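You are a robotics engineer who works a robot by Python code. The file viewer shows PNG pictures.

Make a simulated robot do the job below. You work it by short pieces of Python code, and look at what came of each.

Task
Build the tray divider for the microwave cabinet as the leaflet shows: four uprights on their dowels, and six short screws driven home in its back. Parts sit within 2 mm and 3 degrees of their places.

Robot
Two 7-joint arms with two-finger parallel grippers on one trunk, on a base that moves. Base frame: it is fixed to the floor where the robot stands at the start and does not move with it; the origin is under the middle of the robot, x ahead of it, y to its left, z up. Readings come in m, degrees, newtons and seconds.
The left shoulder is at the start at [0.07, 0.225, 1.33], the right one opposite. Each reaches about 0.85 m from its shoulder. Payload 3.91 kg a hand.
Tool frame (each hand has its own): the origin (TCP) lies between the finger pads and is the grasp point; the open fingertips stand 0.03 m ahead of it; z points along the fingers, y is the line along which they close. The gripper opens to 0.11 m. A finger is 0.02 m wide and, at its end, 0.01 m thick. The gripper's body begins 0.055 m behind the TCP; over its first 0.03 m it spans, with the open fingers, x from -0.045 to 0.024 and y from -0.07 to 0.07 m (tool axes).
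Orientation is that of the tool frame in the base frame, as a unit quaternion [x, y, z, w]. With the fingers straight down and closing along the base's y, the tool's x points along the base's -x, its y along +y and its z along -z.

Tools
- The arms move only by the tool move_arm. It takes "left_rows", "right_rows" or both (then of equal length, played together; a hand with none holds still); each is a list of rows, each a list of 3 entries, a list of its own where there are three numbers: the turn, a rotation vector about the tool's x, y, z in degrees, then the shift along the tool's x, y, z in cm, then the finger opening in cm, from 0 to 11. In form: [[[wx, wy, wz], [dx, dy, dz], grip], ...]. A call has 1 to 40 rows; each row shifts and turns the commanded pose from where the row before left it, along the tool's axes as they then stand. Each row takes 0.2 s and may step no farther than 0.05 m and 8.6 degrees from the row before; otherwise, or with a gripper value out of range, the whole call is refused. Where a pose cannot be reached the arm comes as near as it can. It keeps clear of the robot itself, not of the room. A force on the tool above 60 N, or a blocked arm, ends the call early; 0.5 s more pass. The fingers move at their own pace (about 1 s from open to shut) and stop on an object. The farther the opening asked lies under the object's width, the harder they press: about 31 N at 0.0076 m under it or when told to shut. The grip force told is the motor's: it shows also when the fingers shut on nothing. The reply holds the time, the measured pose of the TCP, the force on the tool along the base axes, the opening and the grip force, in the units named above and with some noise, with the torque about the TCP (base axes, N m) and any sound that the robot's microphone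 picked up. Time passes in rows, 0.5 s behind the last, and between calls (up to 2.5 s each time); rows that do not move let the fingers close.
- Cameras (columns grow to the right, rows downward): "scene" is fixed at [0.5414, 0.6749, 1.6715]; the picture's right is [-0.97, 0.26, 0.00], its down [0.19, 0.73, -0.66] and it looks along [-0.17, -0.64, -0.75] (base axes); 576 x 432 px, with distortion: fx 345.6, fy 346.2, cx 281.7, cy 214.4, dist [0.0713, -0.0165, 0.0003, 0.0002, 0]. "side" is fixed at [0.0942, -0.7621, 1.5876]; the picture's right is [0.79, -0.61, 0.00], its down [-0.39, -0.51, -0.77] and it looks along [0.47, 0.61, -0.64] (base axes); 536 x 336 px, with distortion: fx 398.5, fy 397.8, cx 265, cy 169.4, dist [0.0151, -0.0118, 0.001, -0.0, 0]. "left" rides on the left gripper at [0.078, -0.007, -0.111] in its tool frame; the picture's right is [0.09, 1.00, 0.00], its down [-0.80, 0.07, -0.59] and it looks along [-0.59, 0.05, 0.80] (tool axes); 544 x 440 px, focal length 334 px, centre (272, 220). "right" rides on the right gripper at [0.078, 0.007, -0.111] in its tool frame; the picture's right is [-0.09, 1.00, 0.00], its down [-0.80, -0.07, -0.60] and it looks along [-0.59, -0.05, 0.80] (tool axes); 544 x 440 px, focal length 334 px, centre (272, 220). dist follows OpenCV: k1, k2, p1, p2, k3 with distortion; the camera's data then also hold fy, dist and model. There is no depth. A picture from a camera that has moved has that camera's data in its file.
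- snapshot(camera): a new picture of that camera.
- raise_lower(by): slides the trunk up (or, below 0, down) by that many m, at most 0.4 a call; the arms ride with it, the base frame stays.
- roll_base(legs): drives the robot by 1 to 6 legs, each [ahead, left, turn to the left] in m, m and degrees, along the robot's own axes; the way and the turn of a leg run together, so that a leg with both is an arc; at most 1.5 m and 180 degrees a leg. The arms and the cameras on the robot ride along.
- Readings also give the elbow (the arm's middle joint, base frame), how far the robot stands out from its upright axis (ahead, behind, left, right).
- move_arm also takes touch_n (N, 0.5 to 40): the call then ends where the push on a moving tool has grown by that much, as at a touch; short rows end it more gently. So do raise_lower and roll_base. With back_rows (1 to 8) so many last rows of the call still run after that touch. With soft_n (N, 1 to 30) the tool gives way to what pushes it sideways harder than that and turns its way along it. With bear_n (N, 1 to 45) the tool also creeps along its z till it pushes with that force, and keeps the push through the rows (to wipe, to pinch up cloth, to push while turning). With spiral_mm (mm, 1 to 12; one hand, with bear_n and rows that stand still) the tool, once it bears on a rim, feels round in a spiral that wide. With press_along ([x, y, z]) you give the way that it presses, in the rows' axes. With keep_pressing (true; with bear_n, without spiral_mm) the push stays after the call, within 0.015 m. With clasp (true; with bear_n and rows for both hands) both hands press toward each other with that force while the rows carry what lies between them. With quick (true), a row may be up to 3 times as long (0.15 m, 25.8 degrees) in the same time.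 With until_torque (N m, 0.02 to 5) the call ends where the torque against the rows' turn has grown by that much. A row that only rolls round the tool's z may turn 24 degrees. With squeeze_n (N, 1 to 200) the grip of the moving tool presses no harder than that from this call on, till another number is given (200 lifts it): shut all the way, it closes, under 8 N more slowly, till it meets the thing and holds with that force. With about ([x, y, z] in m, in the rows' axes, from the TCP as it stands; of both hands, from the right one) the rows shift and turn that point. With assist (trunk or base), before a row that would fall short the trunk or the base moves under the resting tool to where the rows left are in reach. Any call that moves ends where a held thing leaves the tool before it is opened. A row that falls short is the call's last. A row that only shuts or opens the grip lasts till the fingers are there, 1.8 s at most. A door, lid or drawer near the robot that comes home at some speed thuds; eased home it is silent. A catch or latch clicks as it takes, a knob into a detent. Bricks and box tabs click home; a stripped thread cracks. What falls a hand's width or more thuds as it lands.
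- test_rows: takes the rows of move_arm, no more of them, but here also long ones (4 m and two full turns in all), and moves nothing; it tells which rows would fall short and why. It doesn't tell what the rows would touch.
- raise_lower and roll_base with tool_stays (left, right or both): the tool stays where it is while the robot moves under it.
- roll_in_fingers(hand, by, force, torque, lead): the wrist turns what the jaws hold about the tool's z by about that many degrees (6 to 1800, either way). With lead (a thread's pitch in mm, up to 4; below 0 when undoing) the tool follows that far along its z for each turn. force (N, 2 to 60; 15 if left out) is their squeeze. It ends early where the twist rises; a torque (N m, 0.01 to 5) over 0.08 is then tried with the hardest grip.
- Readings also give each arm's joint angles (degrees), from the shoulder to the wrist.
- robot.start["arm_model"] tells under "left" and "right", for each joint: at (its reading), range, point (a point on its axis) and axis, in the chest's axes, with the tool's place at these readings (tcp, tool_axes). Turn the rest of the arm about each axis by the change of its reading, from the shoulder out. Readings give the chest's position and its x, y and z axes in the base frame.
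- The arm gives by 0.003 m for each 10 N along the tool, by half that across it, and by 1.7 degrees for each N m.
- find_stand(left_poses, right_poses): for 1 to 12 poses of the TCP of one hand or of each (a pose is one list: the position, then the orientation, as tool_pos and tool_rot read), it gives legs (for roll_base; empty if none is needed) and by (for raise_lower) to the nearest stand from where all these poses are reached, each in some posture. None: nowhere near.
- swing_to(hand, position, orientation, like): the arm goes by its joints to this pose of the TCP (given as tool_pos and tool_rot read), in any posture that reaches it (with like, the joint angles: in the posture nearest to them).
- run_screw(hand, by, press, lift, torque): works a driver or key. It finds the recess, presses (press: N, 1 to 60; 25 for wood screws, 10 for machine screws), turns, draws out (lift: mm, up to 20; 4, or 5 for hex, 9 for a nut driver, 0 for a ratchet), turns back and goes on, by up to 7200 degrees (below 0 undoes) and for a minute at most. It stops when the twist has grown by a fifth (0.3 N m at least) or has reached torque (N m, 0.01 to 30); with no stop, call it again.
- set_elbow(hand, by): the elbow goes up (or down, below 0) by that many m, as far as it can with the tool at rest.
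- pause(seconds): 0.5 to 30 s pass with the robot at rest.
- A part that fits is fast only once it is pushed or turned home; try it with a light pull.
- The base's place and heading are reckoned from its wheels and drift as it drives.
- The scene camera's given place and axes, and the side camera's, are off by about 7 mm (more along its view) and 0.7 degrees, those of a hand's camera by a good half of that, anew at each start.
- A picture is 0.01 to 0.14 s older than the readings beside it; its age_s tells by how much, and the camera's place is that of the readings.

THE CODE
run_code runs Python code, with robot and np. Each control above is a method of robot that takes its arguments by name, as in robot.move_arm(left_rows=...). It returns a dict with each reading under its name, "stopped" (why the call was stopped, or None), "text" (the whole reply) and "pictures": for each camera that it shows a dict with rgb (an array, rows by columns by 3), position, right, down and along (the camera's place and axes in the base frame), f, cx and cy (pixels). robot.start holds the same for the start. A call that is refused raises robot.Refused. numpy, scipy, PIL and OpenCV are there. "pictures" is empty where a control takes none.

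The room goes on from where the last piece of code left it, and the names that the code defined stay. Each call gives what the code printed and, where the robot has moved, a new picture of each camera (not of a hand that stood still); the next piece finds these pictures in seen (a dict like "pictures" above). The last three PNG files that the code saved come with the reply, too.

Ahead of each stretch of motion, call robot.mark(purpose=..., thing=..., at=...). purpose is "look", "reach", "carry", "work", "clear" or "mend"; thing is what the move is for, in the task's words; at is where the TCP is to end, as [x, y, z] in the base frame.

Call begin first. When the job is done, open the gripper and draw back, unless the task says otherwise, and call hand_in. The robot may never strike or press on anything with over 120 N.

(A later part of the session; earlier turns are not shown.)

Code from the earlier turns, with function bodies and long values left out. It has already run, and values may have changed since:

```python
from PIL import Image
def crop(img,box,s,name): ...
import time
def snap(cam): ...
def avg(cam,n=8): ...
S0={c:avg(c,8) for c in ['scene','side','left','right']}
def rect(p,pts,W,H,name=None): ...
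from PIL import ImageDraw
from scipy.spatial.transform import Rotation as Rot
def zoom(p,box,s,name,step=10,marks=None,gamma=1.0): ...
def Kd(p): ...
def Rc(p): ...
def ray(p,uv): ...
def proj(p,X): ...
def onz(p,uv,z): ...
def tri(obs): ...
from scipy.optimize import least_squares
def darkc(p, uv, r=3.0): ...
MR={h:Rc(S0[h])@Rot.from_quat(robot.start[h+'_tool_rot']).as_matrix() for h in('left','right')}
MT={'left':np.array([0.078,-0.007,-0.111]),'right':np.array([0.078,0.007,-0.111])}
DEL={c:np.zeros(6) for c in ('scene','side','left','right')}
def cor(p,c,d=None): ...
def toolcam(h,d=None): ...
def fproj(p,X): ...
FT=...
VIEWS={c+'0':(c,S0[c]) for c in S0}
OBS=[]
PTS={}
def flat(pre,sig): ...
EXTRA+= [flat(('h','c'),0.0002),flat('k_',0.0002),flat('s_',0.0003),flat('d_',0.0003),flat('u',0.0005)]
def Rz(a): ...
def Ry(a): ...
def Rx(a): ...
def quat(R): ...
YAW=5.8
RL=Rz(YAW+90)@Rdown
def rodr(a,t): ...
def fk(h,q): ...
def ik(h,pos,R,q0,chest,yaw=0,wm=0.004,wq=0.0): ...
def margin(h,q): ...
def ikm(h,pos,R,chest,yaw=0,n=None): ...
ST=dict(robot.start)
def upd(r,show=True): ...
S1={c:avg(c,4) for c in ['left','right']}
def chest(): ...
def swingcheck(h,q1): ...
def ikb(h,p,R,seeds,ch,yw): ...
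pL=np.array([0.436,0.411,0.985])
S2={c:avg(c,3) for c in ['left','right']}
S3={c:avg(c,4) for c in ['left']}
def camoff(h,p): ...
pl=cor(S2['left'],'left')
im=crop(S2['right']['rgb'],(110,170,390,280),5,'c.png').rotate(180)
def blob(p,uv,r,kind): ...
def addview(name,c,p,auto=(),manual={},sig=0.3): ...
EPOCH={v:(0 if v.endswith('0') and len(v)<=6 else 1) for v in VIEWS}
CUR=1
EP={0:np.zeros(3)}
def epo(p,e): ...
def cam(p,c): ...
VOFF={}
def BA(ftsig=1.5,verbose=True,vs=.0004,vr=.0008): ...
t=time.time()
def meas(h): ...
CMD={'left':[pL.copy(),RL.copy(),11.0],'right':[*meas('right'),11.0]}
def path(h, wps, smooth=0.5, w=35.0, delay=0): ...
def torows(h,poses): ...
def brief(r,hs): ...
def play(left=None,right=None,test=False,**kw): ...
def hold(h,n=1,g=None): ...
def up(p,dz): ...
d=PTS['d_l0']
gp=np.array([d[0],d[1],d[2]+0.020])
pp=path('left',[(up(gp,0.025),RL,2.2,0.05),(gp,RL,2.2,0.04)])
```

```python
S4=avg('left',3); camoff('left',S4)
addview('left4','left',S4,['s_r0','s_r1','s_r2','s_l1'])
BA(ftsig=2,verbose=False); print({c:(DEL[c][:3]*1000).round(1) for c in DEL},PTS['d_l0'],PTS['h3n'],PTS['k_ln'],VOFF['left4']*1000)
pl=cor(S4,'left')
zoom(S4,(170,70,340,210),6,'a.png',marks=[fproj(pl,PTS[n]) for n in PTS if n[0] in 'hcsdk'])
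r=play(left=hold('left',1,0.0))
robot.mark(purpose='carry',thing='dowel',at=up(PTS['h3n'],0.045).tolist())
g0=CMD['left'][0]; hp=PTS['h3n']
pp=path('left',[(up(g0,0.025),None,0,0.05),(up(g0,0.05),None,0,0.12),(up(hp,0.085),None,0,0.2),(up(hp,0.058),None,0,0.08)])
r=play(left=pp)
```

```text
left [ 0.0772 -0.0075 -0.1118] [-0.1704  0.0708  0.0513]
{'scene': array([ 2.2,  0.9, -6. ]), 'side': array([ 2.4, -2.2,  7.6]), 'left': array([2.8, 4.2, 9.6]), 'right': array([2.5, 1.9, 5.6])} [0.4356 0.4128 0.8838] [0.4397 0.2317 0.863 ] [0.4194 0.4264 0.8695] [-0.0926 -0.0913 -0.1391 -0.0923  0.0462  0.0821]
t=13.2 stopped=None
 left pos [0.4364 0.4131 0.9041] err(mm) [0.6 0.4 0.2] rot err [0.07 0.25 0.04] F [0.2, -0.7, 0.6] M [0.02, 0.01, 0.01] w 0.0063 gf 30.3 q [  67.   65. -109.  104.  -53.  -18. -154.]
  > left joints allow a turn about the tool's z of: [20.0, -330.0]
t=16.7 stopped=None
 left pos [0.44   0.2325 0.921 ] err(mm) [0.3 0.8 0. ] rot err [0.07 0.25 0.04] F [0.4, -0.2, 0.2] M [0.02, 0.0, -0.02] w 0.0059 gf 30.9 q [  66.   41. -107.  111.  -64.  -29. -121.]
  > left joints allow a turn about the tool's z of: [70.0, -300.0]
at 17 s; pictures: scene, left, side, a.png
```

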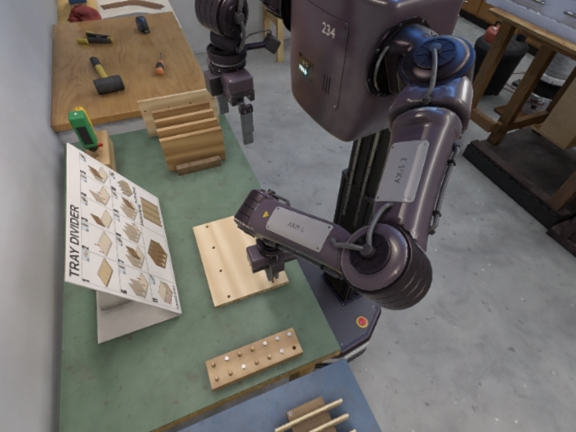

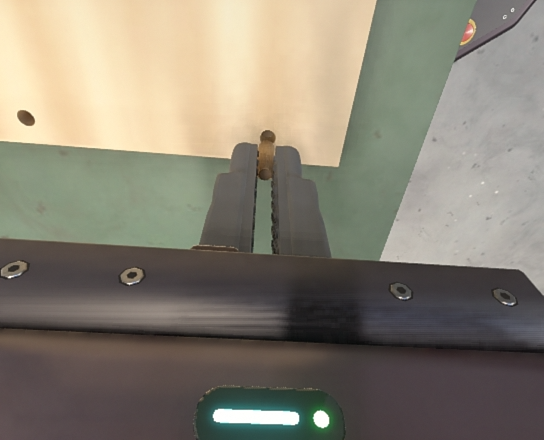

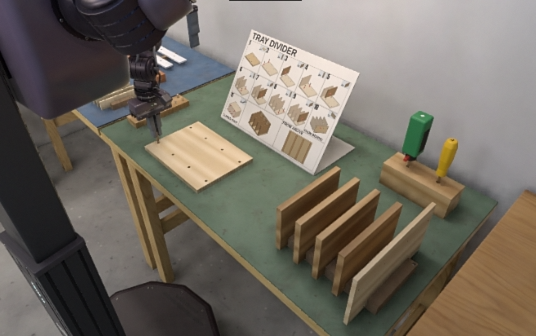

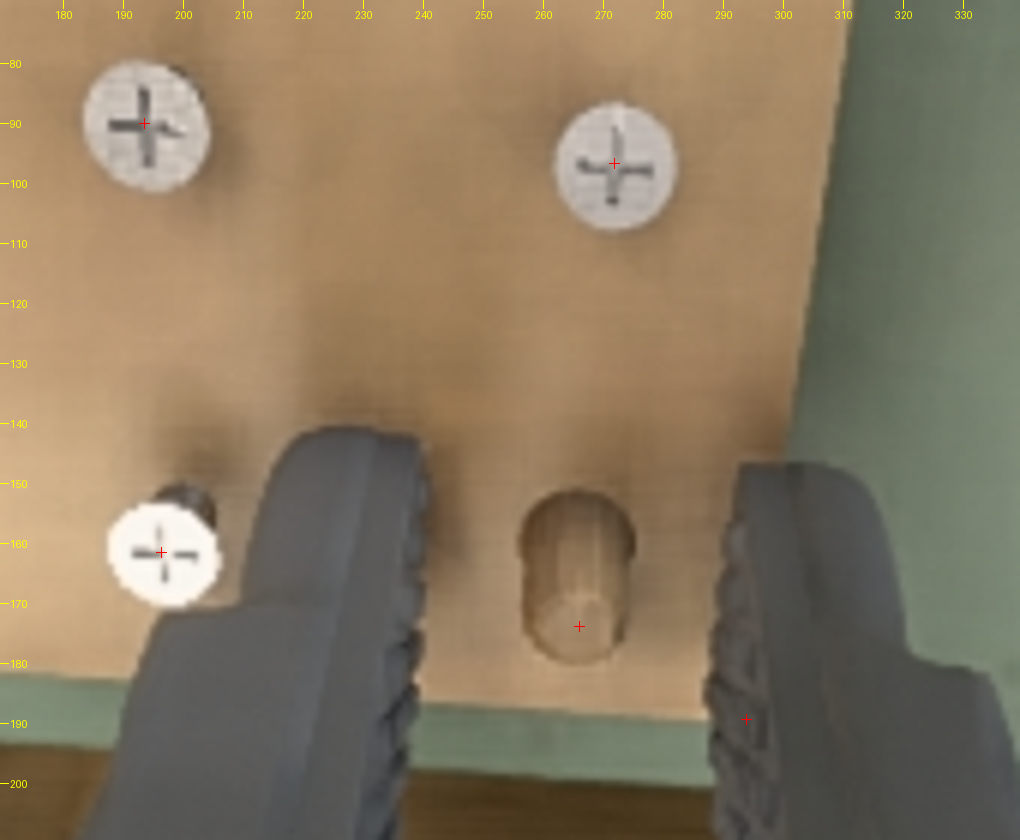

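```python
S5=avg('left',3); camoff('left',S5)
pl=cor(S5,'left'); tc=toolcam('left')
def circ(c,r,n=16,ax=(0,1)):
    o=np.tile(np.array(c,float),(n,1)); t=np.arange(n)*2*np.pi/n; o[:,ax[0]]+=r*np.cos(t); o[:,ax[1]]+=r*np.sin(t); return o
def zoom(p,box,s,name,step=10,marks=None,gamma=1.0,dots=None,lines=None):
    img=p['rgb'] if isinstance(p,dict) else p
    if gamma!=1: img=(255*(img/255.)**gamma).astype(np.uint8)
    im=Image.fromarray(img).crop(box).resize((int((box[2]-box[0])*s),int((box[3]-box[1])*s)),Image.BICUBIC)
    d=ImageDraw.Draw(im); T=lambda x,y:((x+.5-box[0])*s,(y+.5-box[1])*s)
    for x in range((box[0]//step+1)*step,box[2],step):
        X=(x+.5-box[0])*s; d.line([X,0,X,8],fill=(255,255,0)); d.text((X-8,9),str(x),fill=(255,255,0),stroke_width=1,stroke_fill=(0,0,0))
    for y in range((box[1]//step+1)*step,box[3],step):
        Y=(y+.5-box[1])*s; d.line([0,Y,8,Y],fill=(255,255,0)); d.text((10,Y-5),str(y),fill=(255,255,0),stroke_width=1,stroke_fill=(0,0,0))
    for (x,y) in (marks if marks is not None else []):
        X,Y=T(x,y); d.line([X-5,Y,X+5,Y],fill=(255,0,0)); d.line([X,Y-5,X,Y+5],fill=(255,0,0))
    for (x,y) in (dots if dots is not None else []):
        X,Y=T(x,y); d.ellipse([X-1.2,Y-1.2,X+1.2,Y+1.2],fill=(0,255,255))
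    for a,b in (lines if lines is not None else []):
        d.line([*T(*a),*T(*b)],fill=(255,0,255))
    if name: im.save(name)
    return im
zoom(S5,(235,115,300,190),14,'a.png',step=5,marks=[fproj(pl,PTS['h3n']),fproj(tc,[0,0,.02]),fproj(tc,[0,0,.05])],dots=np.vstack([fproj(pl,circ(PTS['h3n'],.004)),fproj(tc,circ([0,0,.02],.003)),fproj(tc,circ([0,0,.05],.003))]))
print(fproj(pl,PTS['h3f']),blob(S5,fproj(pl,PTS['h3f']),12,'hole'),fproj(pl,PTS['cln']))
```

```text
left [ 0.0779 -0.0071 -0.112 ] [-0.09    0.0399  0.0483]
[ 24.5509 118.6506] [ 25.5421 117.5837] [336.4529 167.2285]
at 17 s; pictures: a.png
```

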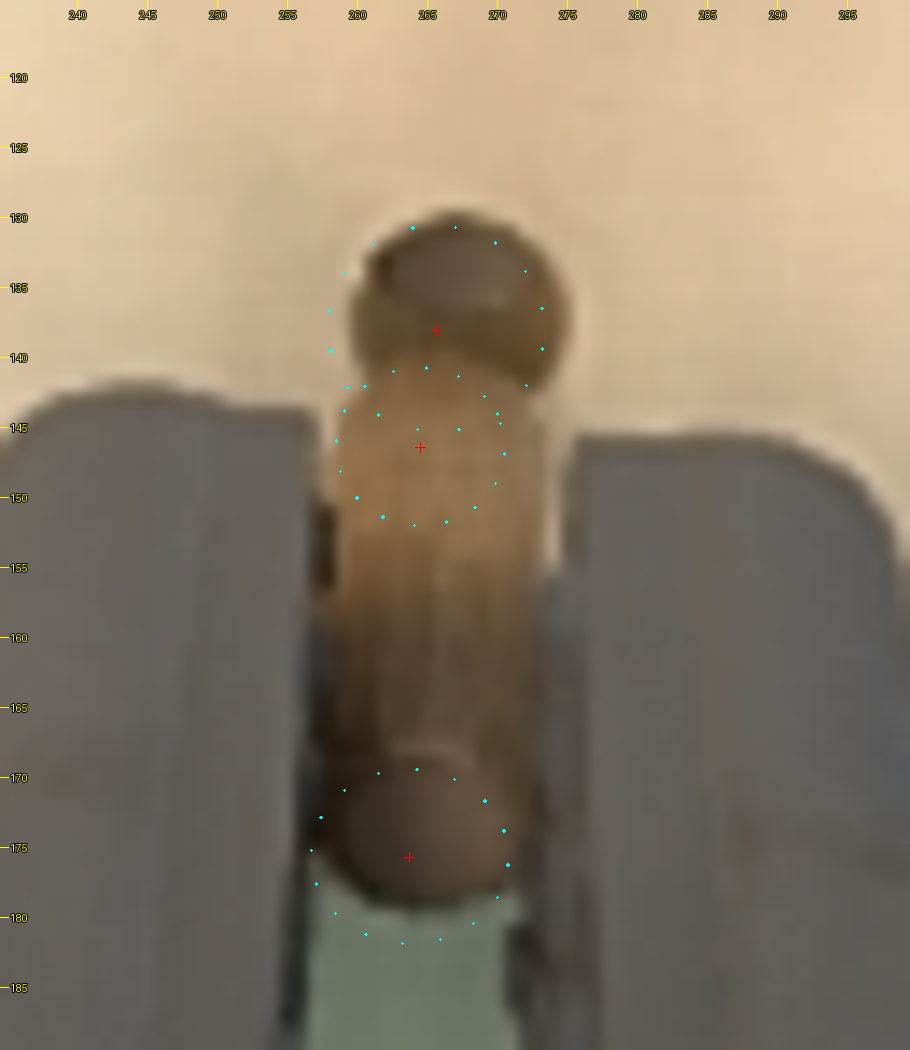

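```python
robot.mark(purpose='work',thing='dowel',at=up(PTS['h3n'],0.040).tolist())
def line(h,d,n,g=None):
    p,R,g0=CMD[h]; return [(p+np.array(d)*(i+1)/n,R,g0 if g is None else g) for i in range(n)]
r=play(left=line('left',[0,0,-0.019],10),touch_n=12)
print('tip depth',PTS['h3n'][2]-(meas('left')[0][2]-0.05))
zoom(snap('left'),(235,115,300,190),12,'a.png',step=5)
```

```text
t=19.4 stopped=stopped in row 10 (left hand): the force on the tool changed by as much as was asked; the commanded pose now lies on the row's line, as far along as the tool got
 left pos [0.4402 0.2317 0.9059] err(mm) [0.5 0.  3.9] rot err [0.07 0.25 0.04] F [-0.1, 0.2, -1.6] M [0.02, 0.03, -0.01] w 0.0059 gf 31.0 q [  64.   40. -108.  109.  -62.  -30. -123.]
  > left joints allow a turn about the tool's z of: [60.0, -310.0]
  > stopped in row 10 (left hand): the force on the tool changed by as much as was asked; the commanded pose now lies on the row's line, as far along as the tool got
tip depth 0.007079358191799057
at 19 s; pictures: scene, left, side, a.png
```

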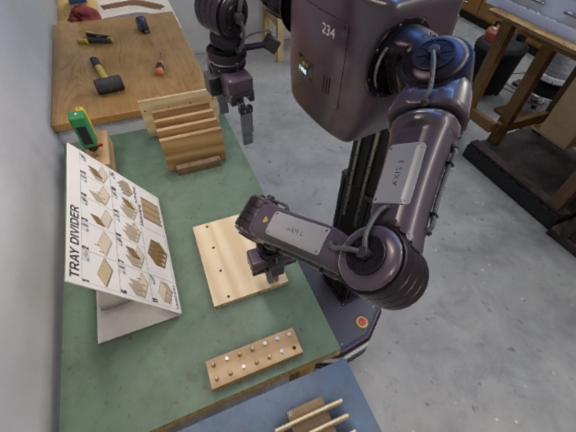

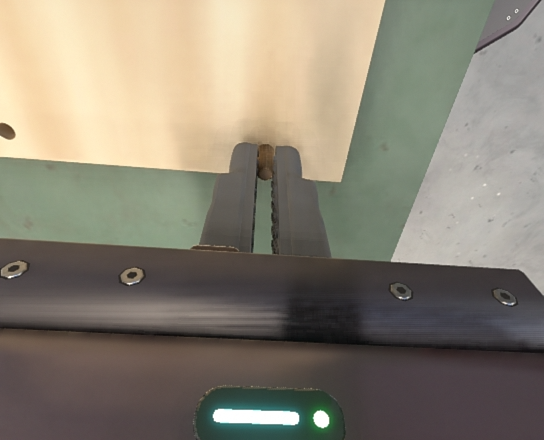

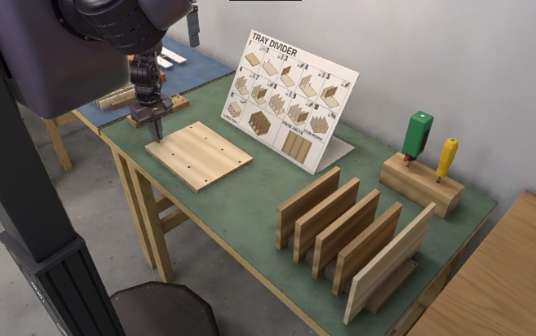

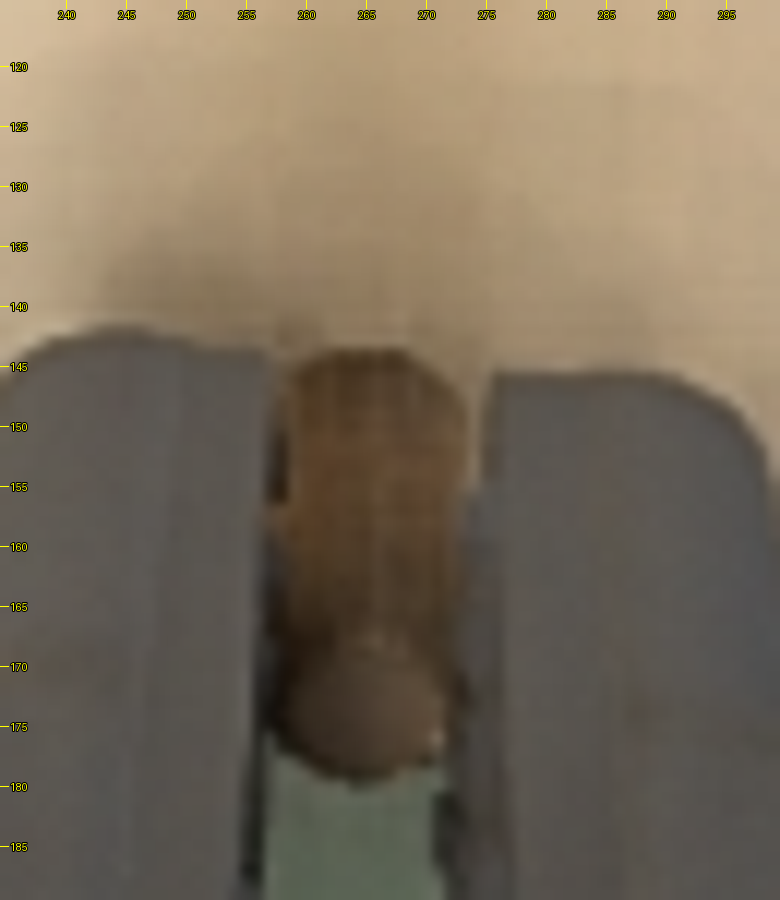

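```python
def camtcp(h,p=None):
    p=snap(h) if p is None else p
    R=Rc(p).T@MR[h]; return np.array(p['position'])-R@MT[h]
z0=camtcp('left'); print(z0)
r=play(left=hold('left',6),bear_n=30)
p=snap('left'); print(camtcp('left',p),'tip depth',PTS['h3n'][2]-(meas('left')[0][2]-0.05))
zoom(p,(235,115,300,190),12,'a.png',step=5)
```

```text
[0.4408 0.2316 0.9079]
t=20.9 stopped=None
 left pos [0.4402 0.2311 0.895 ] err(mm) [  0.   -0.6 -10.9] rot err [ 0.01 -0.16 -0.16] F [-3.2, 1.1, 18.9] M [0.07, 0.05, -0.03] w 0.0061 gf 31.3 q [  63.   39. -109.  107.  -60.  -30. -125.]
  > left joints allow a turn about the tool's z of: [60.0, -320.0]
[0.4406 0.2294 0.8961] tip depth 0.017979358191799077
at 21 s; pictures: scene, left, side, a.png
```

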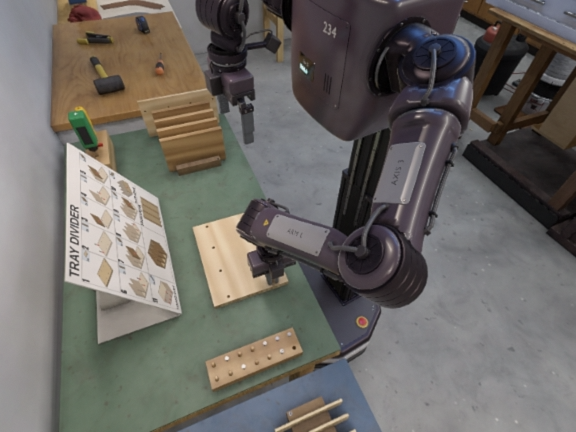

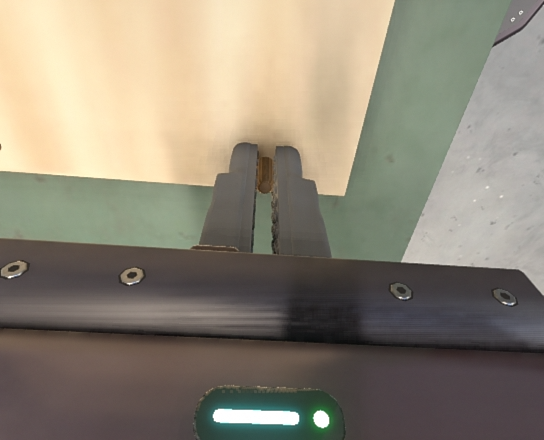

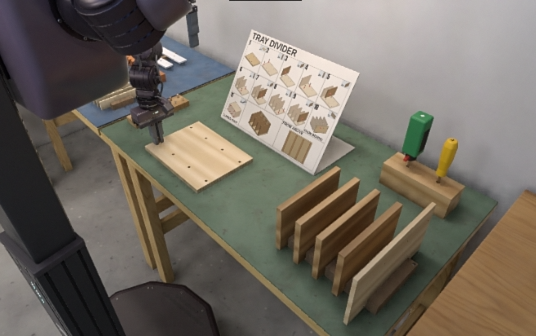

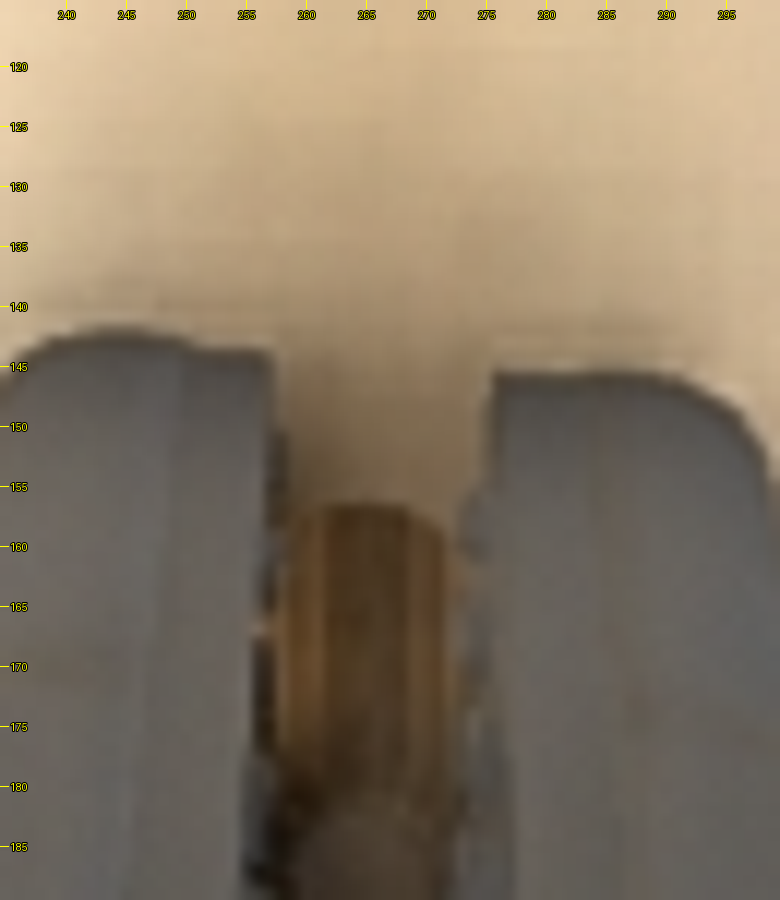

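```python
zoom(p,(235,135,300,210),12,'a.png',step=5,gamma=0.6)
g0=CMD['left'][0].copy()
r=play(left=hold('left',1,1.2)+path('left',[(np.r_[g0[:2],0.926],RL,1.2,0.06)],smooth=0.3))
S6=avg('left',3); pl=cor(S6,'left'); print(camtcp('left',S6))
hp=PTS['h3n']
zoom(S6,(235,115,300,190),12,'b.png',step=5,marks=[fproj(pl,up(hp,z)) for z in (0,0.02,0.023)])
```

```text
t=23.0 stopped=None
 left pos [0.4397 0.2316 0.9185] err(mm) [-0.5  0.5 -7.5] rot err [-0.17  0.15 -0.12] F [-0.3, -1.0, -0.1] M [0.02, 0.03, -0.01] w 0.0124 gf 0.0 q [  65.   41. -107.  111.  -64.  -29. -122.]
  > left joints allow a turn about the tool's z of: [70.0, -300.0]
[0.4408 0.2327 0.9198]
at 23 s; pictures: scene, left, side, a.png, b.png
```

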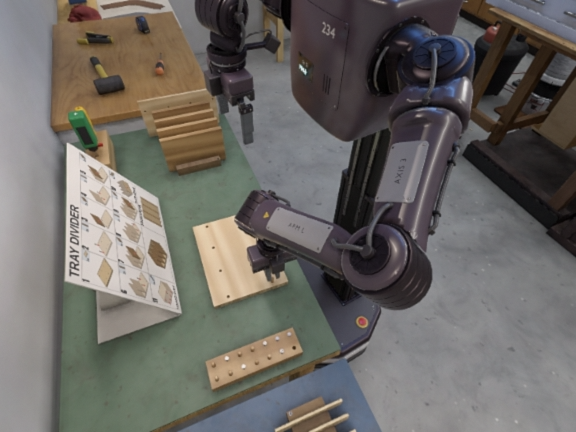

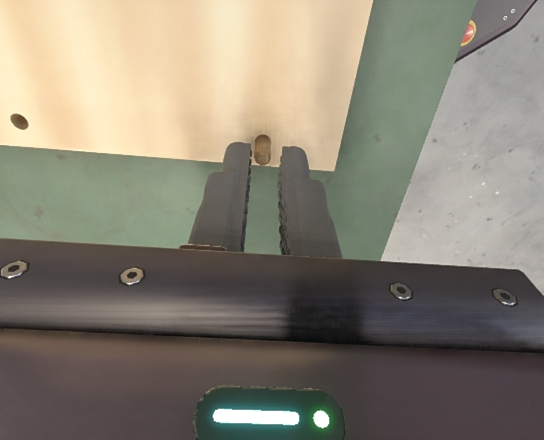

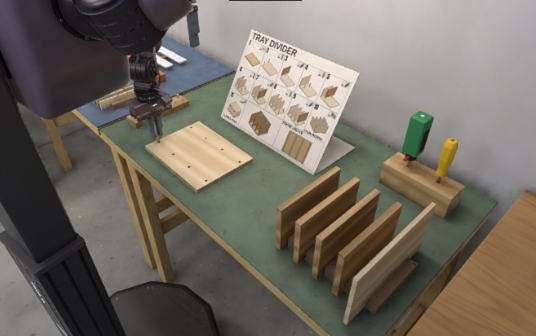

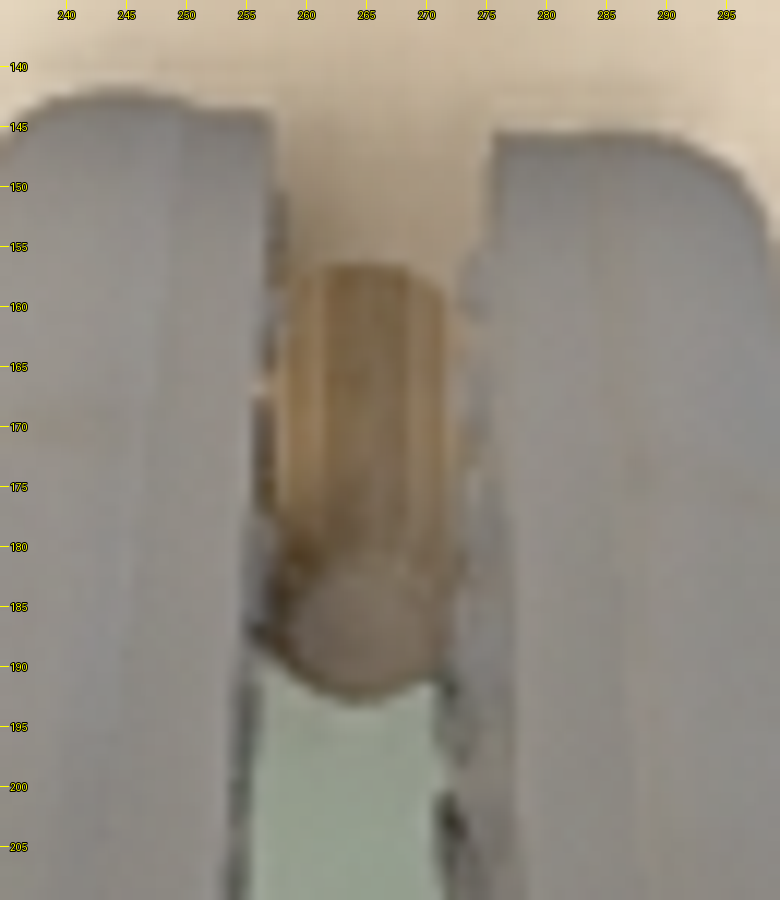

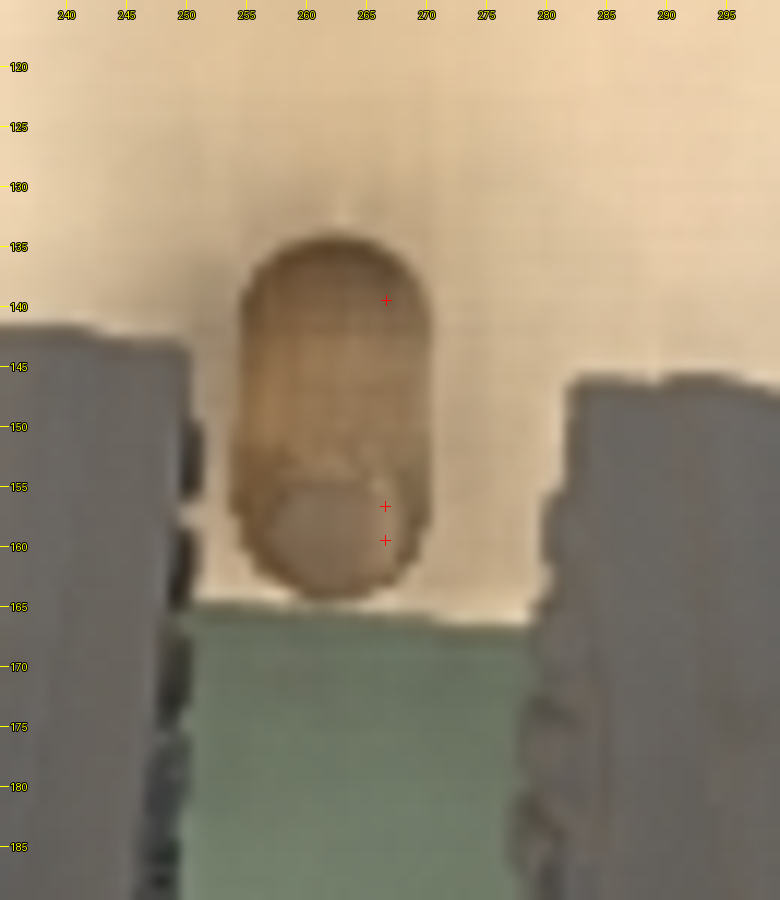

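```python
CMD['left'][0]=(meas('left')[0]+camtcp('left',S6))/2
g0=CMD['left'][0].copy()
r=play(left=line('left',[0.0016,0,0.001],1,0.0)+[(g0+[0.0016,0,0.001],RL,0.0)]*1)
r=play(left=line('left',[0,0,-0.012],8),touch_n=4)
a=snap('left'); print(camtcp('left',a))
r=play(left=hold('left',6),bear_n=35)
b=snap('left'); print(camtcp('left',b))
for q in (a,b): print(blob(q,(20,123),12,'hole'))
```

```text
t=23.9 stopped=None
 left pos [0.4427 0.2309 0.92  ] err(mm) [ 0.9 -1.2 -0.2] rot err [-0.17  0.15 -0.12] F [0.5, 0.7, 0.7] M [0.01, -0.02, -0.04] w 0.0001 gf 22.6 q [  65.   40. -107.  111.  -64.  -29. -122.]
  > left joints allow a turn about the tool's z of: [70.0, -300.0]
t=25.6 stopped=stopped in row 6 (left hand): the force on the tool changed by as much as was asked; the commanded pose now lies on the row's line, as far along as the tool got
 left pos [0.4426 0.2318 0.9148] err(mm) [ 0.8 -0.3  6.6] rot err [-0.18  0.32 -0.12] F [-0.1, -0.5, 0.6] M [0.03, -0.03, -0.02] w 0.0001 gf 21.7 q [  65.   40. -107.  110.  -64.  -29. -123.]
  > left joints allow a turn about the tool's z of: [60.0, -300.0]
  > stopped in row 6 (left hand): the force on the tool changed by as much as was asked; the commanded pose now lies on the row's line, as far along as the tool got
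[0.4427 0.2318 0.9164]
t=27.0 stopped=None
 left pos [0.4425 0.2316 0.9161] err(mm) [-0.1 -0.2  1.3] rot err [ 0.17 -0.15 -0.  ] F [-3.2, 4.5, 34.3] M [0.11, 0.14, 0.02] w 0.0001 gf 22.0 q [  65.   40. -107.  109.  -64.  -29. -123.]
  > left joints allow a turn about the tool's z of: [60.0, -310.0]
[0.4419 0.2313 0.9155]
[ 19.7073 124.4386]
[ 19.5299 124.6526]
at 27 s; pictures: scene, left, side
```

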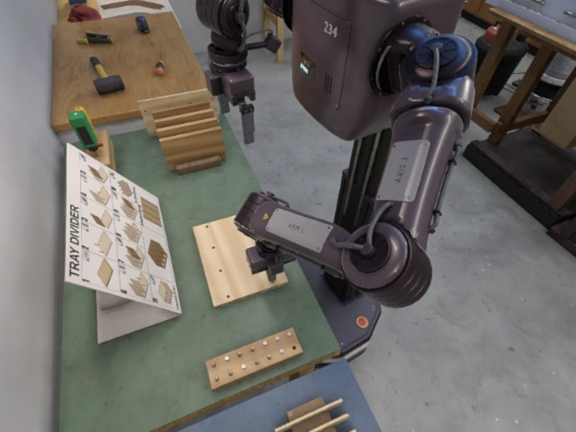

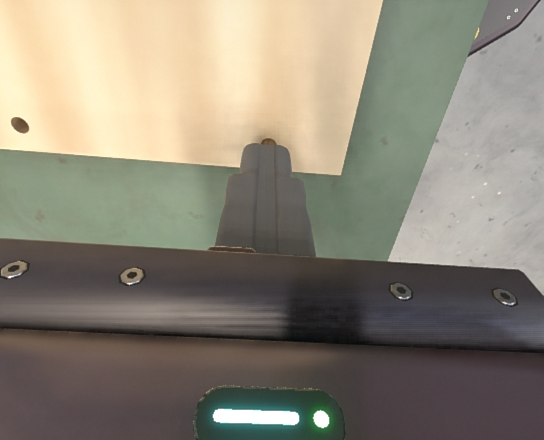

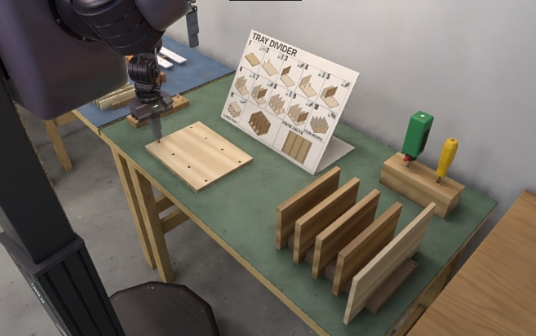

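```python
pl=cor(S5,'left'); hp=onz(pl,np.array([267.5,137.2]),0.863)
for rr in (0.004,0.0043):
  for dd in (0,0.006,0.008,0.010,0.012):
    q=fproj(pl,circ(up(hp,-dd),rr,64)); print(rr,dd,q[:,1].min().round(1),q[:,1].max().round(1),np.ptp(q[:,0]).round(1))
tc=toolcam('left')
top=onz(tc,np.array([264.8,173.8]),0.020); print(top)
for L in (0.028,0.030,0.032,0.035):
    print(L,fproj(tc,circ(top+[0,0,L],0.003,64))[:,1].min().round(1),fproj(tc,circ(top+[0,0,L-0.001],0.004,64))[:,1].min().round(1))
# board thickness from the first left picture
pl0=cor(epo(S0['left'],EP[0]),'left')
for th in (0.010,0.012,0.015): print(th,fproj(pl0,up(PTS['cln'],-th)),fproj(pl0,up(PTS['clf'],-th)))
print(fproj(pl0,PTS['cln']),fproj(pl0,PTS['clf']))
pl2=cor(S2['left'],'left')
for th in (0,0.010,0.012,0.015): print(th,fproj(pl2,up(PTS['clf'],-th)))
zoom(S5,(5,100,45,135),20,'a.png',step=5,gamma=0.7)
```

```text
0.004 0 129.7 144.5 15.5
0.004 0.006 125.4 139.9 15.0
0.004 0.008 124.1 138.4 14.9
0.004 0.01 122.7 137.0 14.8
0.004 0.012 121.4 135.5 14.6
0.0043 0 129.2 145.0 16.6
0.0043 0.006 124.9 140.4 16.2
0.0043 0.008 123.5 138.9 16.0
0.0043 0.01 122.2 137.5 15.9
0.0043 0.012 120.8 136.1 15.7
[0.001  0.0004 0.02  ]
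0.028 140.6 139.5
0.03 139.0 137.8
0.032 137.4 136.2
0.035 135.0 133.9
0.01 [98.5782 46.9777] [147.0739 214.8868]
0.012 [99.4195 46.6169] [147.5153 214.0145]
0.015 [100.6661  46.0823] [148.1713 212.7179]
[94.2431 48.8368] [144.8184 219.3449]
0 [ 40.0922 100.3356]
0.01 [44.5101 97.9232]
0.012 [45.3733 97.4518]
0.015 [46.656  96.7514]
at 27 s; pictures: a.png
```

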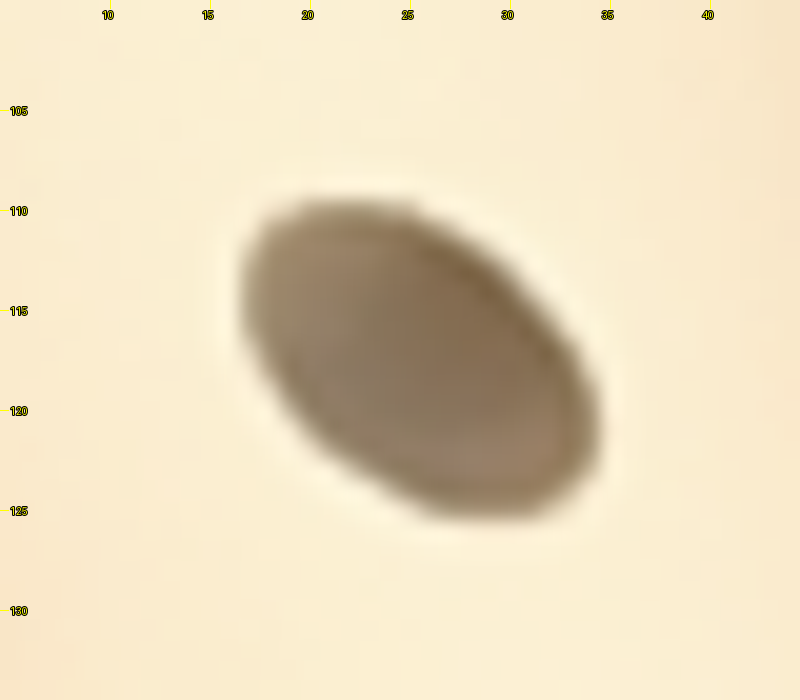

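```python
addview('left5','left',S5,['h3f'],{'h3n':(267.5,137.2)})
EXTRA.append(lambda P_: np.array([(P_['h3n'][2]-0.8655)/0.0003]))
BA(ftsig=2,verbose=True)
for n in PTS:
    if n[0] in 'dhs': print(n,PTS[n])
tc=toolcam('left'); print(onz(tc,np.array([264.8,173.8]),0.020),onz(tc,np.array([264.8,173.8]),0.018))
ZB=0.8655
```

```text
scene [ 1.7 -0.1 -6.1] [ 0.79 -0.51 -0.36]
side [ 0.8 -3.5  7.9] [-0.03  0.12 -0.33]
left [3.3 4.8 8.4] [-0.06 -0.13 -0.25]
right [2.5 2.1 4.4] [-0.07 -0.12 -0.05]
{0: array([0.0002, 0.0007, 0.001 ])}
scene0 rms 0.34  [('u1_ln', [0.5, 1.9])]
side0 rms 0.24  []
left0 rms 0.23 [-0.1  0.   0.  -0.1  0.2  0.2] []
right0 rms 0.28 [ 0.1  0.1 -0.3  0.2 -0.2 -0. ] []
left1 rms 0.17 [ 0.7  0.2  0.3  0.4 -1.  -0.1] []
left2 rms 0.19 [-0.3 -0.2 -0.1 -0.3  0.5  0. ] []
left3 rms 0.14 [ 0.5 -0.2 -0.1 -0.2 -0.2 -0.4] []
right1 rms 0.08 [-0.1  0.3  0.4  0.7  0.5 -0.3] []
right2 rms 0.07 [-0.  -0.4 -0.2 -1.  -0.3  0.3] []
left4 rms 0.07 [ 0.  -0.1 -0.2 -0.1  0.   0.1] []
left5 rms 0.19 [-0.3  0.5  0.1  0.3  0.2  0.1] []
ftleft rms 1.37  [[1.0, -0.7], [1.1, 0.7], [-2.0, -1.2], [-2.5, 0.5]]
ftright rms 1.36  [[1.5, -1.0], [2.1, 0.5], [-1.3, -1.0], [-1.6, 1.2]]
d_l0 [0.4356 0.4122 0.8858]
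d_l2 [0.495  0.4186 0.8858]
d_l3 [0.5246 0.4218 0.8858]
d_l5 [0.5839 0.4277 0.8858]
d_l6 [0.6134 0.4306 0.8858]
d_r3 [0.5276 0.392  0.8859]
d_r4 [0.5575 0.3951 0.8858]
d_r6 [0.6163 0.4011 0.8858]
drv_bar [ 0.8524 -0.3445  0.9583]
drv_top [ 0.8801 -0.3426  1.0766]
h0f [0.5828 0.0017 0.8653]
h0n [ 0.4637 -0.0101  0.8652]
h1f [0.5747 0.0822 0.8653]
h1n [0.4557 0.0703 0.8653]
h2f [0.5668 0.1626 0.8652]
h2n [0.4475 0.1507 0.8653]
h3f [0.5586 0.243  0.8653]
h3n [0.4394 0.2312 0.8653]
s_l1 [0.4657 0.4144 0.8807]
s_l4 [0.5547 0.4234 0.8808]
s_r0 [0.4388 0.3816 0.8807]
s_r1 [0.4684 0.3847 0.8806]
s_r2 [0.4983 0.3877 0.8807]
s_r5 [0.5873 0.3968 0.8807]
[0.0005 0.0004 0.02  ] [0.0016 0.0004 0.018 ]
at 27 s; pictures: none, as the robot has not moved
```

```python
for h in FT: FT[h]=[((a[0],np.sign(a[1])*0.0557,a[2]),b) for a,b in FT[h]]
BA(ftsig=2,verbose=False); print({c:(DEL[c][:3]*1000).round(1) for c in DEL})
for n in PTS:
    if n[0] in 'dh': print(n,PTS[n])
print(np.linalg.norm(PTS['d_l6']-PTS['d_l0'])/6,np.linalg.norm(PTS['h3n']-PTS['h0n'])/3,np.linalg.norm(PTS['h1n']-PTS['h1f']))
tc=toolcam('left'); print(onz(tc,np.array([264.8,173.8]),0.020),onz(tc,np.array([264.8,173.8]),0.018))
CMD['left'][0]=np.array([0.4424,0.2316,0.9157-0.0100])
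def dowel_grip(n):
    d=PTS[n]; return np.array([d[0],d[1],ZB+0.0395])
gp=dowel_grip('d_r6'); g0=CMD['left'][0]
robot.mark(purpose='reach',thing='dowel',at=gp.tolist())
pp=path('left',[(np.r_[g0[:2],0.935],RL,0,0.07),(np.r_[g0[:2]+[0.02,0.02],0.955],RL,2.2,0.15),(up(gp,0.045),RL,2.2,0.22),(up(gp,0.02),RL,2.2,0.08),(gp,RL,2.2,0.05)])
r=play(left=pp)
```

```text
{'scene': array([ 1.8, -0.4, -7.3]), 'side': array([ 1.3, -3.5,  5.8]), 'left': array([3.2, 4.8, 7.8]), 'right': array([2.7, 2.1, 3.2])}
d_l0 [0.4356 0.4122 0.8859]
d_l2 [0.4951 0.4186 0.886 ]
d_l3 [0.5247 0.4218 0.8859]
d_l5 [0.5841 0.4277 0.8859]
d_l6 [0.6137 0.4306 0.8859]
d_r3 [0.5277 0.392  0.886 ]
d_r4 [0.5576 0.395  0.886 ]
d_r6 [0.6165 0.401  0.886 ]
drv_bar [ 0.8528 -0.3458  0.9587]
drv_top [ 0.8805 -0.3439  1.0771]
h0f [0.5829 0.0011 0.8654]
h0n [ 0.4636 -0.0107  0.8653]
h1f [0.5749 0.0817 0.8654]
h1n [0.4556 0.0698 0.8654]
h2f [0.5669 0.1623 0.8653]
h2n [0.4474 0.1504 0.8654]
h3f [0.5588 0.2428 0.8654]
h3n [0.4393 0.231  0.8654]
0.029841351854018525 0.08097177509800645 0.1198518034293952
[0.0005 0.0004 0.02  ] [0.0016 0.0004 0.018 ]
t=30.4 stopped=None
 left pos [0.6163 0.4018 0.9021] err(mm) [-0.2  0.8 -2.9] rot err [ 0.02 -0.32  0.04] F [-0.7, -0.2, -0.2] M [-0.02, -0.02, 0.01] w 0.0220 gf 0.0 q [  71.   36. -104.   66.  -60.   -4. -157.]
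  > left joints allow a turn about the tool's z of: [40.0, -360.0]
at 30 s; pictures: scene, left, side
```

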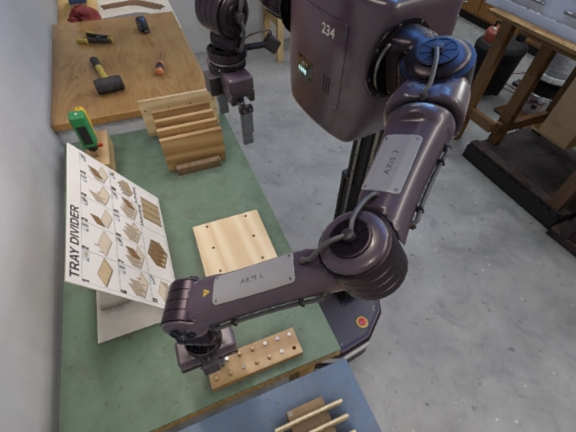

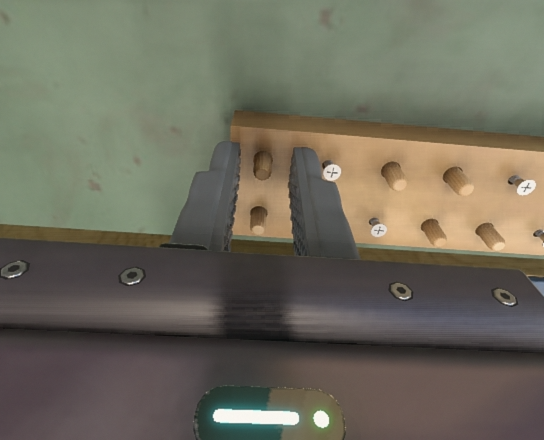

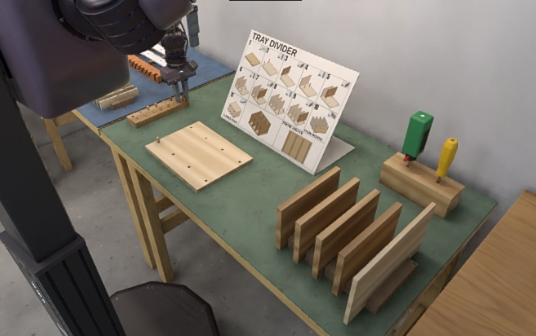

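```python
S7=avg('left',3); pl=cor(S7,'left'); print(camtcp('left',S7))
zoom(S7,(225,100,544,260),4.3,'a.png',marks=[fproj(pl,PTS[n]) for n in PTS if n[0] in 'sdk']+[fproj(tc,[0,0,0.017])])
zoom(S7,(230,135,350,245),9,'b.png',step=5,marks=[fproj(pl,PTS[n]) for n in PTS if n[0] in 'sdk']+[fproj(tc,[0,0,0.017])])
```

```text
[0.6171 0.4012 0.9042]
at 30 s; pictures: a.png, b.png
```

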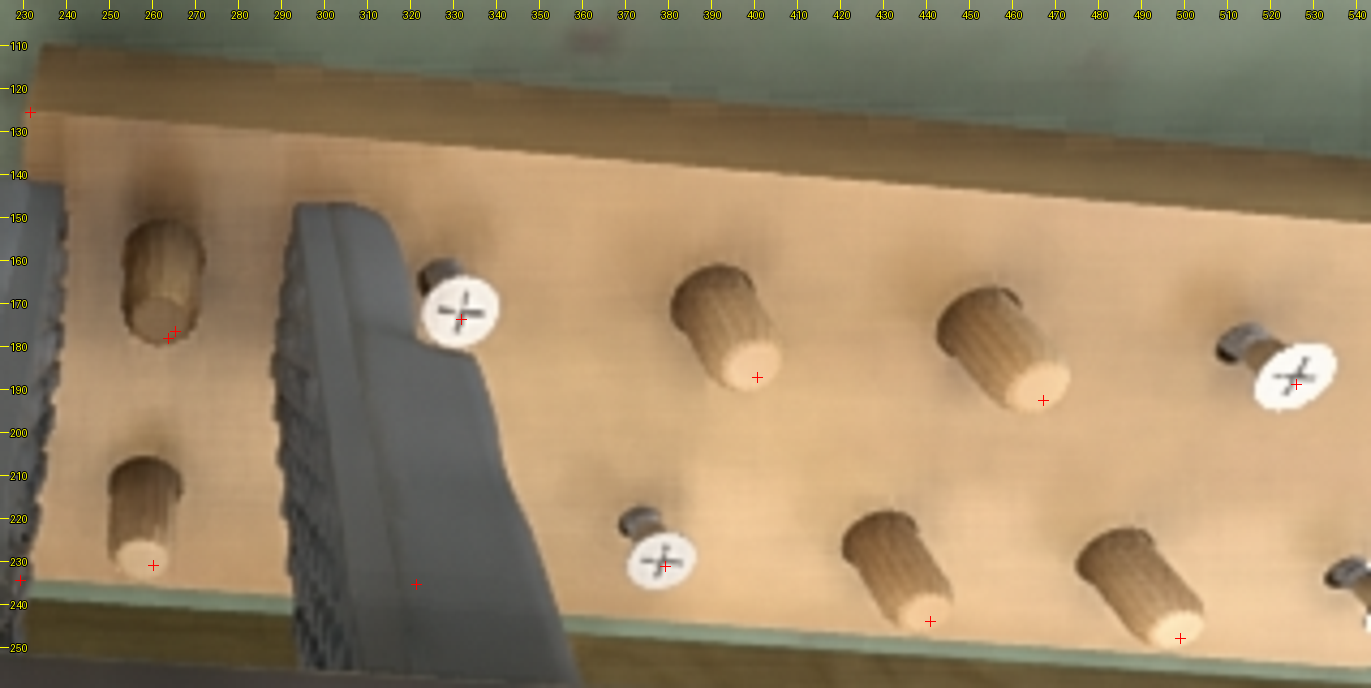

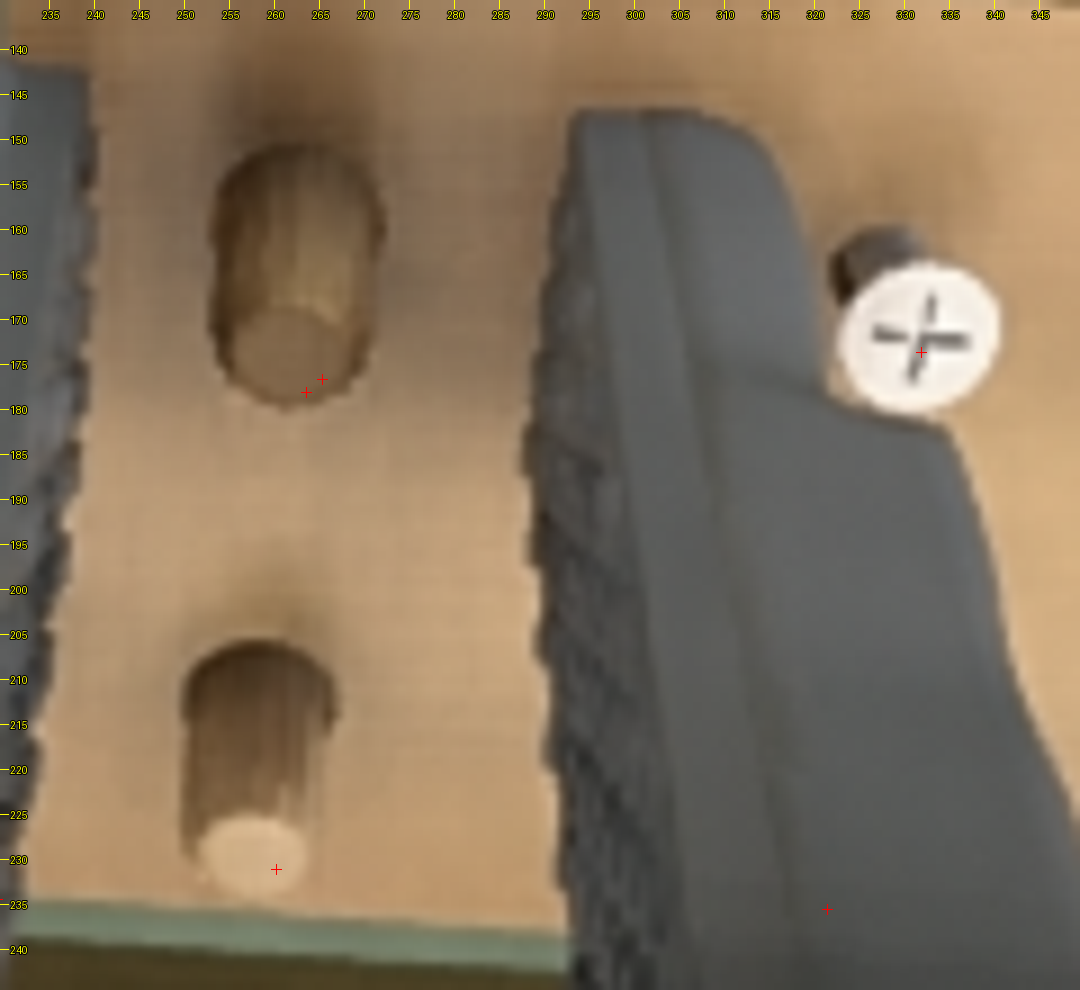

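```python
addview('left7','left',S7,['s_r5','s_l4','s_r2'],{'d_r6':(261.3,174),'d_l6':(257.6,229.6),'d_r4':(399,184.3),'d_r3':(465.6,189.5),'d_l3':(439.6,242),'d_l2':(498,246)})
BA(ftsig=2,verbose=False); print({c:(DEL[c][:3]*1000).round(1) for c in DEL},VOFF['left7']*1000)
for n in PTS:
    if n[0] in 'd': print(n,PTS[n])
tc=toolcam('left')
ex=Rz(YAW)@[1,0,0]; ey=Rz(YAW)@[0,1,0]
CMD['left'][0]=CMD['left'][0]+[0,0,-0.0018]
g0=CMD['left'][0]+ex*0.0014+[0,0,0.0015]
r=play(left=[(g0,RL,2.2),(g0,RL,0.0)])
hp=PTS['h3f']+[0.002,0,0]
robot.mark(purpose='carry',thing='dowel',at=up(hp,0.040).tolist())
pp=path('left',[(up(g0,0.025),None,0,0.05),(up(g0,0.05),None,0,0.12),(up(hp,0.09),None,0,0.2),(up(hp,0.068),None,0,0.08)])
r=play(left=pp)
def holeview(hp,name='a.png'):
    p=avg('left',2); pl=cor(p,'left'); uv=blob(p,fproj(pl,hp),10,'hole'); X=onz(pl,uv,ZB)
    zoom(p,(235,105,300,190),10,name,step=5,marks=[uv,fproj(tc,[0,0,.02]),fproj(tc,[0,0,.05])],dots=fproj(pl,circ(X,.004)))
    print('hole uv',uv,'X',X,'cam tcp',camtcp('left',p),'hole - tcp',((X-camtcp('left',p))*1000).round(1))
    return p,X
p,X=holeview(hp)
```

```text
{'scene': array([ 1. , -0.7, -7.8]), 'side': array([ 0.3, -3.5,  5.2]), 'left': array([3.4, 4.8, 7.8]), 'right': array([2.8, 2.2, 3. ])} [ 0.206   0.3131  0.2339  0.1515 -0.0486 -0.3011]
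d_l0 [0.4357 0.4123 0.8853]
d_l2 [0.4954 0.4186 0.8854]
d_l3 [0.5251 0.4217 0.8853]
d_l5 [0.5846 0.4275 0.8854]
d_l6 [0.6146 0.4307 0.8854]
d_r3 [0.5281 0.3918 0.8853]
d_r4 [0.5581 0.3948 0.8853]
d_r6 [0.6179 0.4009 0.8853]
drv_bar [ 0.8521 -0.3465  0.9587]
drv_top [ 0.8798 -0.3446  1.0771]
t=31.2 stopped=None
 left pos [0.616  0.4017 0.9049] err(mm) [-1.9  0.5  0.2] rot err [ 0.01 -0.16  0.11] F [0.1, -0.2, 0.3] M [0.0, -0.02, 0.01] w 0.0066 gf 30.8 q [  71.   36. -104.   66.  -60.   -4. -157.]
  > left joints allow a turn about the tool's z of: [40.0, -360.0]
t=33.9 stopped=None
 left pos [0.5615 0.2439 0.9319] err(mm) [ 0.8  1.3 -1.5] rot err [ 0.01 -0.16  0.11] F [-0.3, -0.3, 0.6] M [0.03, 0.03, -0.04] w 0.0062 gf 30.8 q [  70.   31. -101.   90.  -68.  -18. -131.]
  > left joints allow a turn about the tool's z of: [60.0, -310.0]
hole uv [267.609  130.4703] X [0.5619 0.2438 0.8655] cam tcp [0.5628 0.2445 0.9345] hole - tcp [ -1.   -0.7 -69. ]
at 34 s; pictures: scene, left, side, a.png
```

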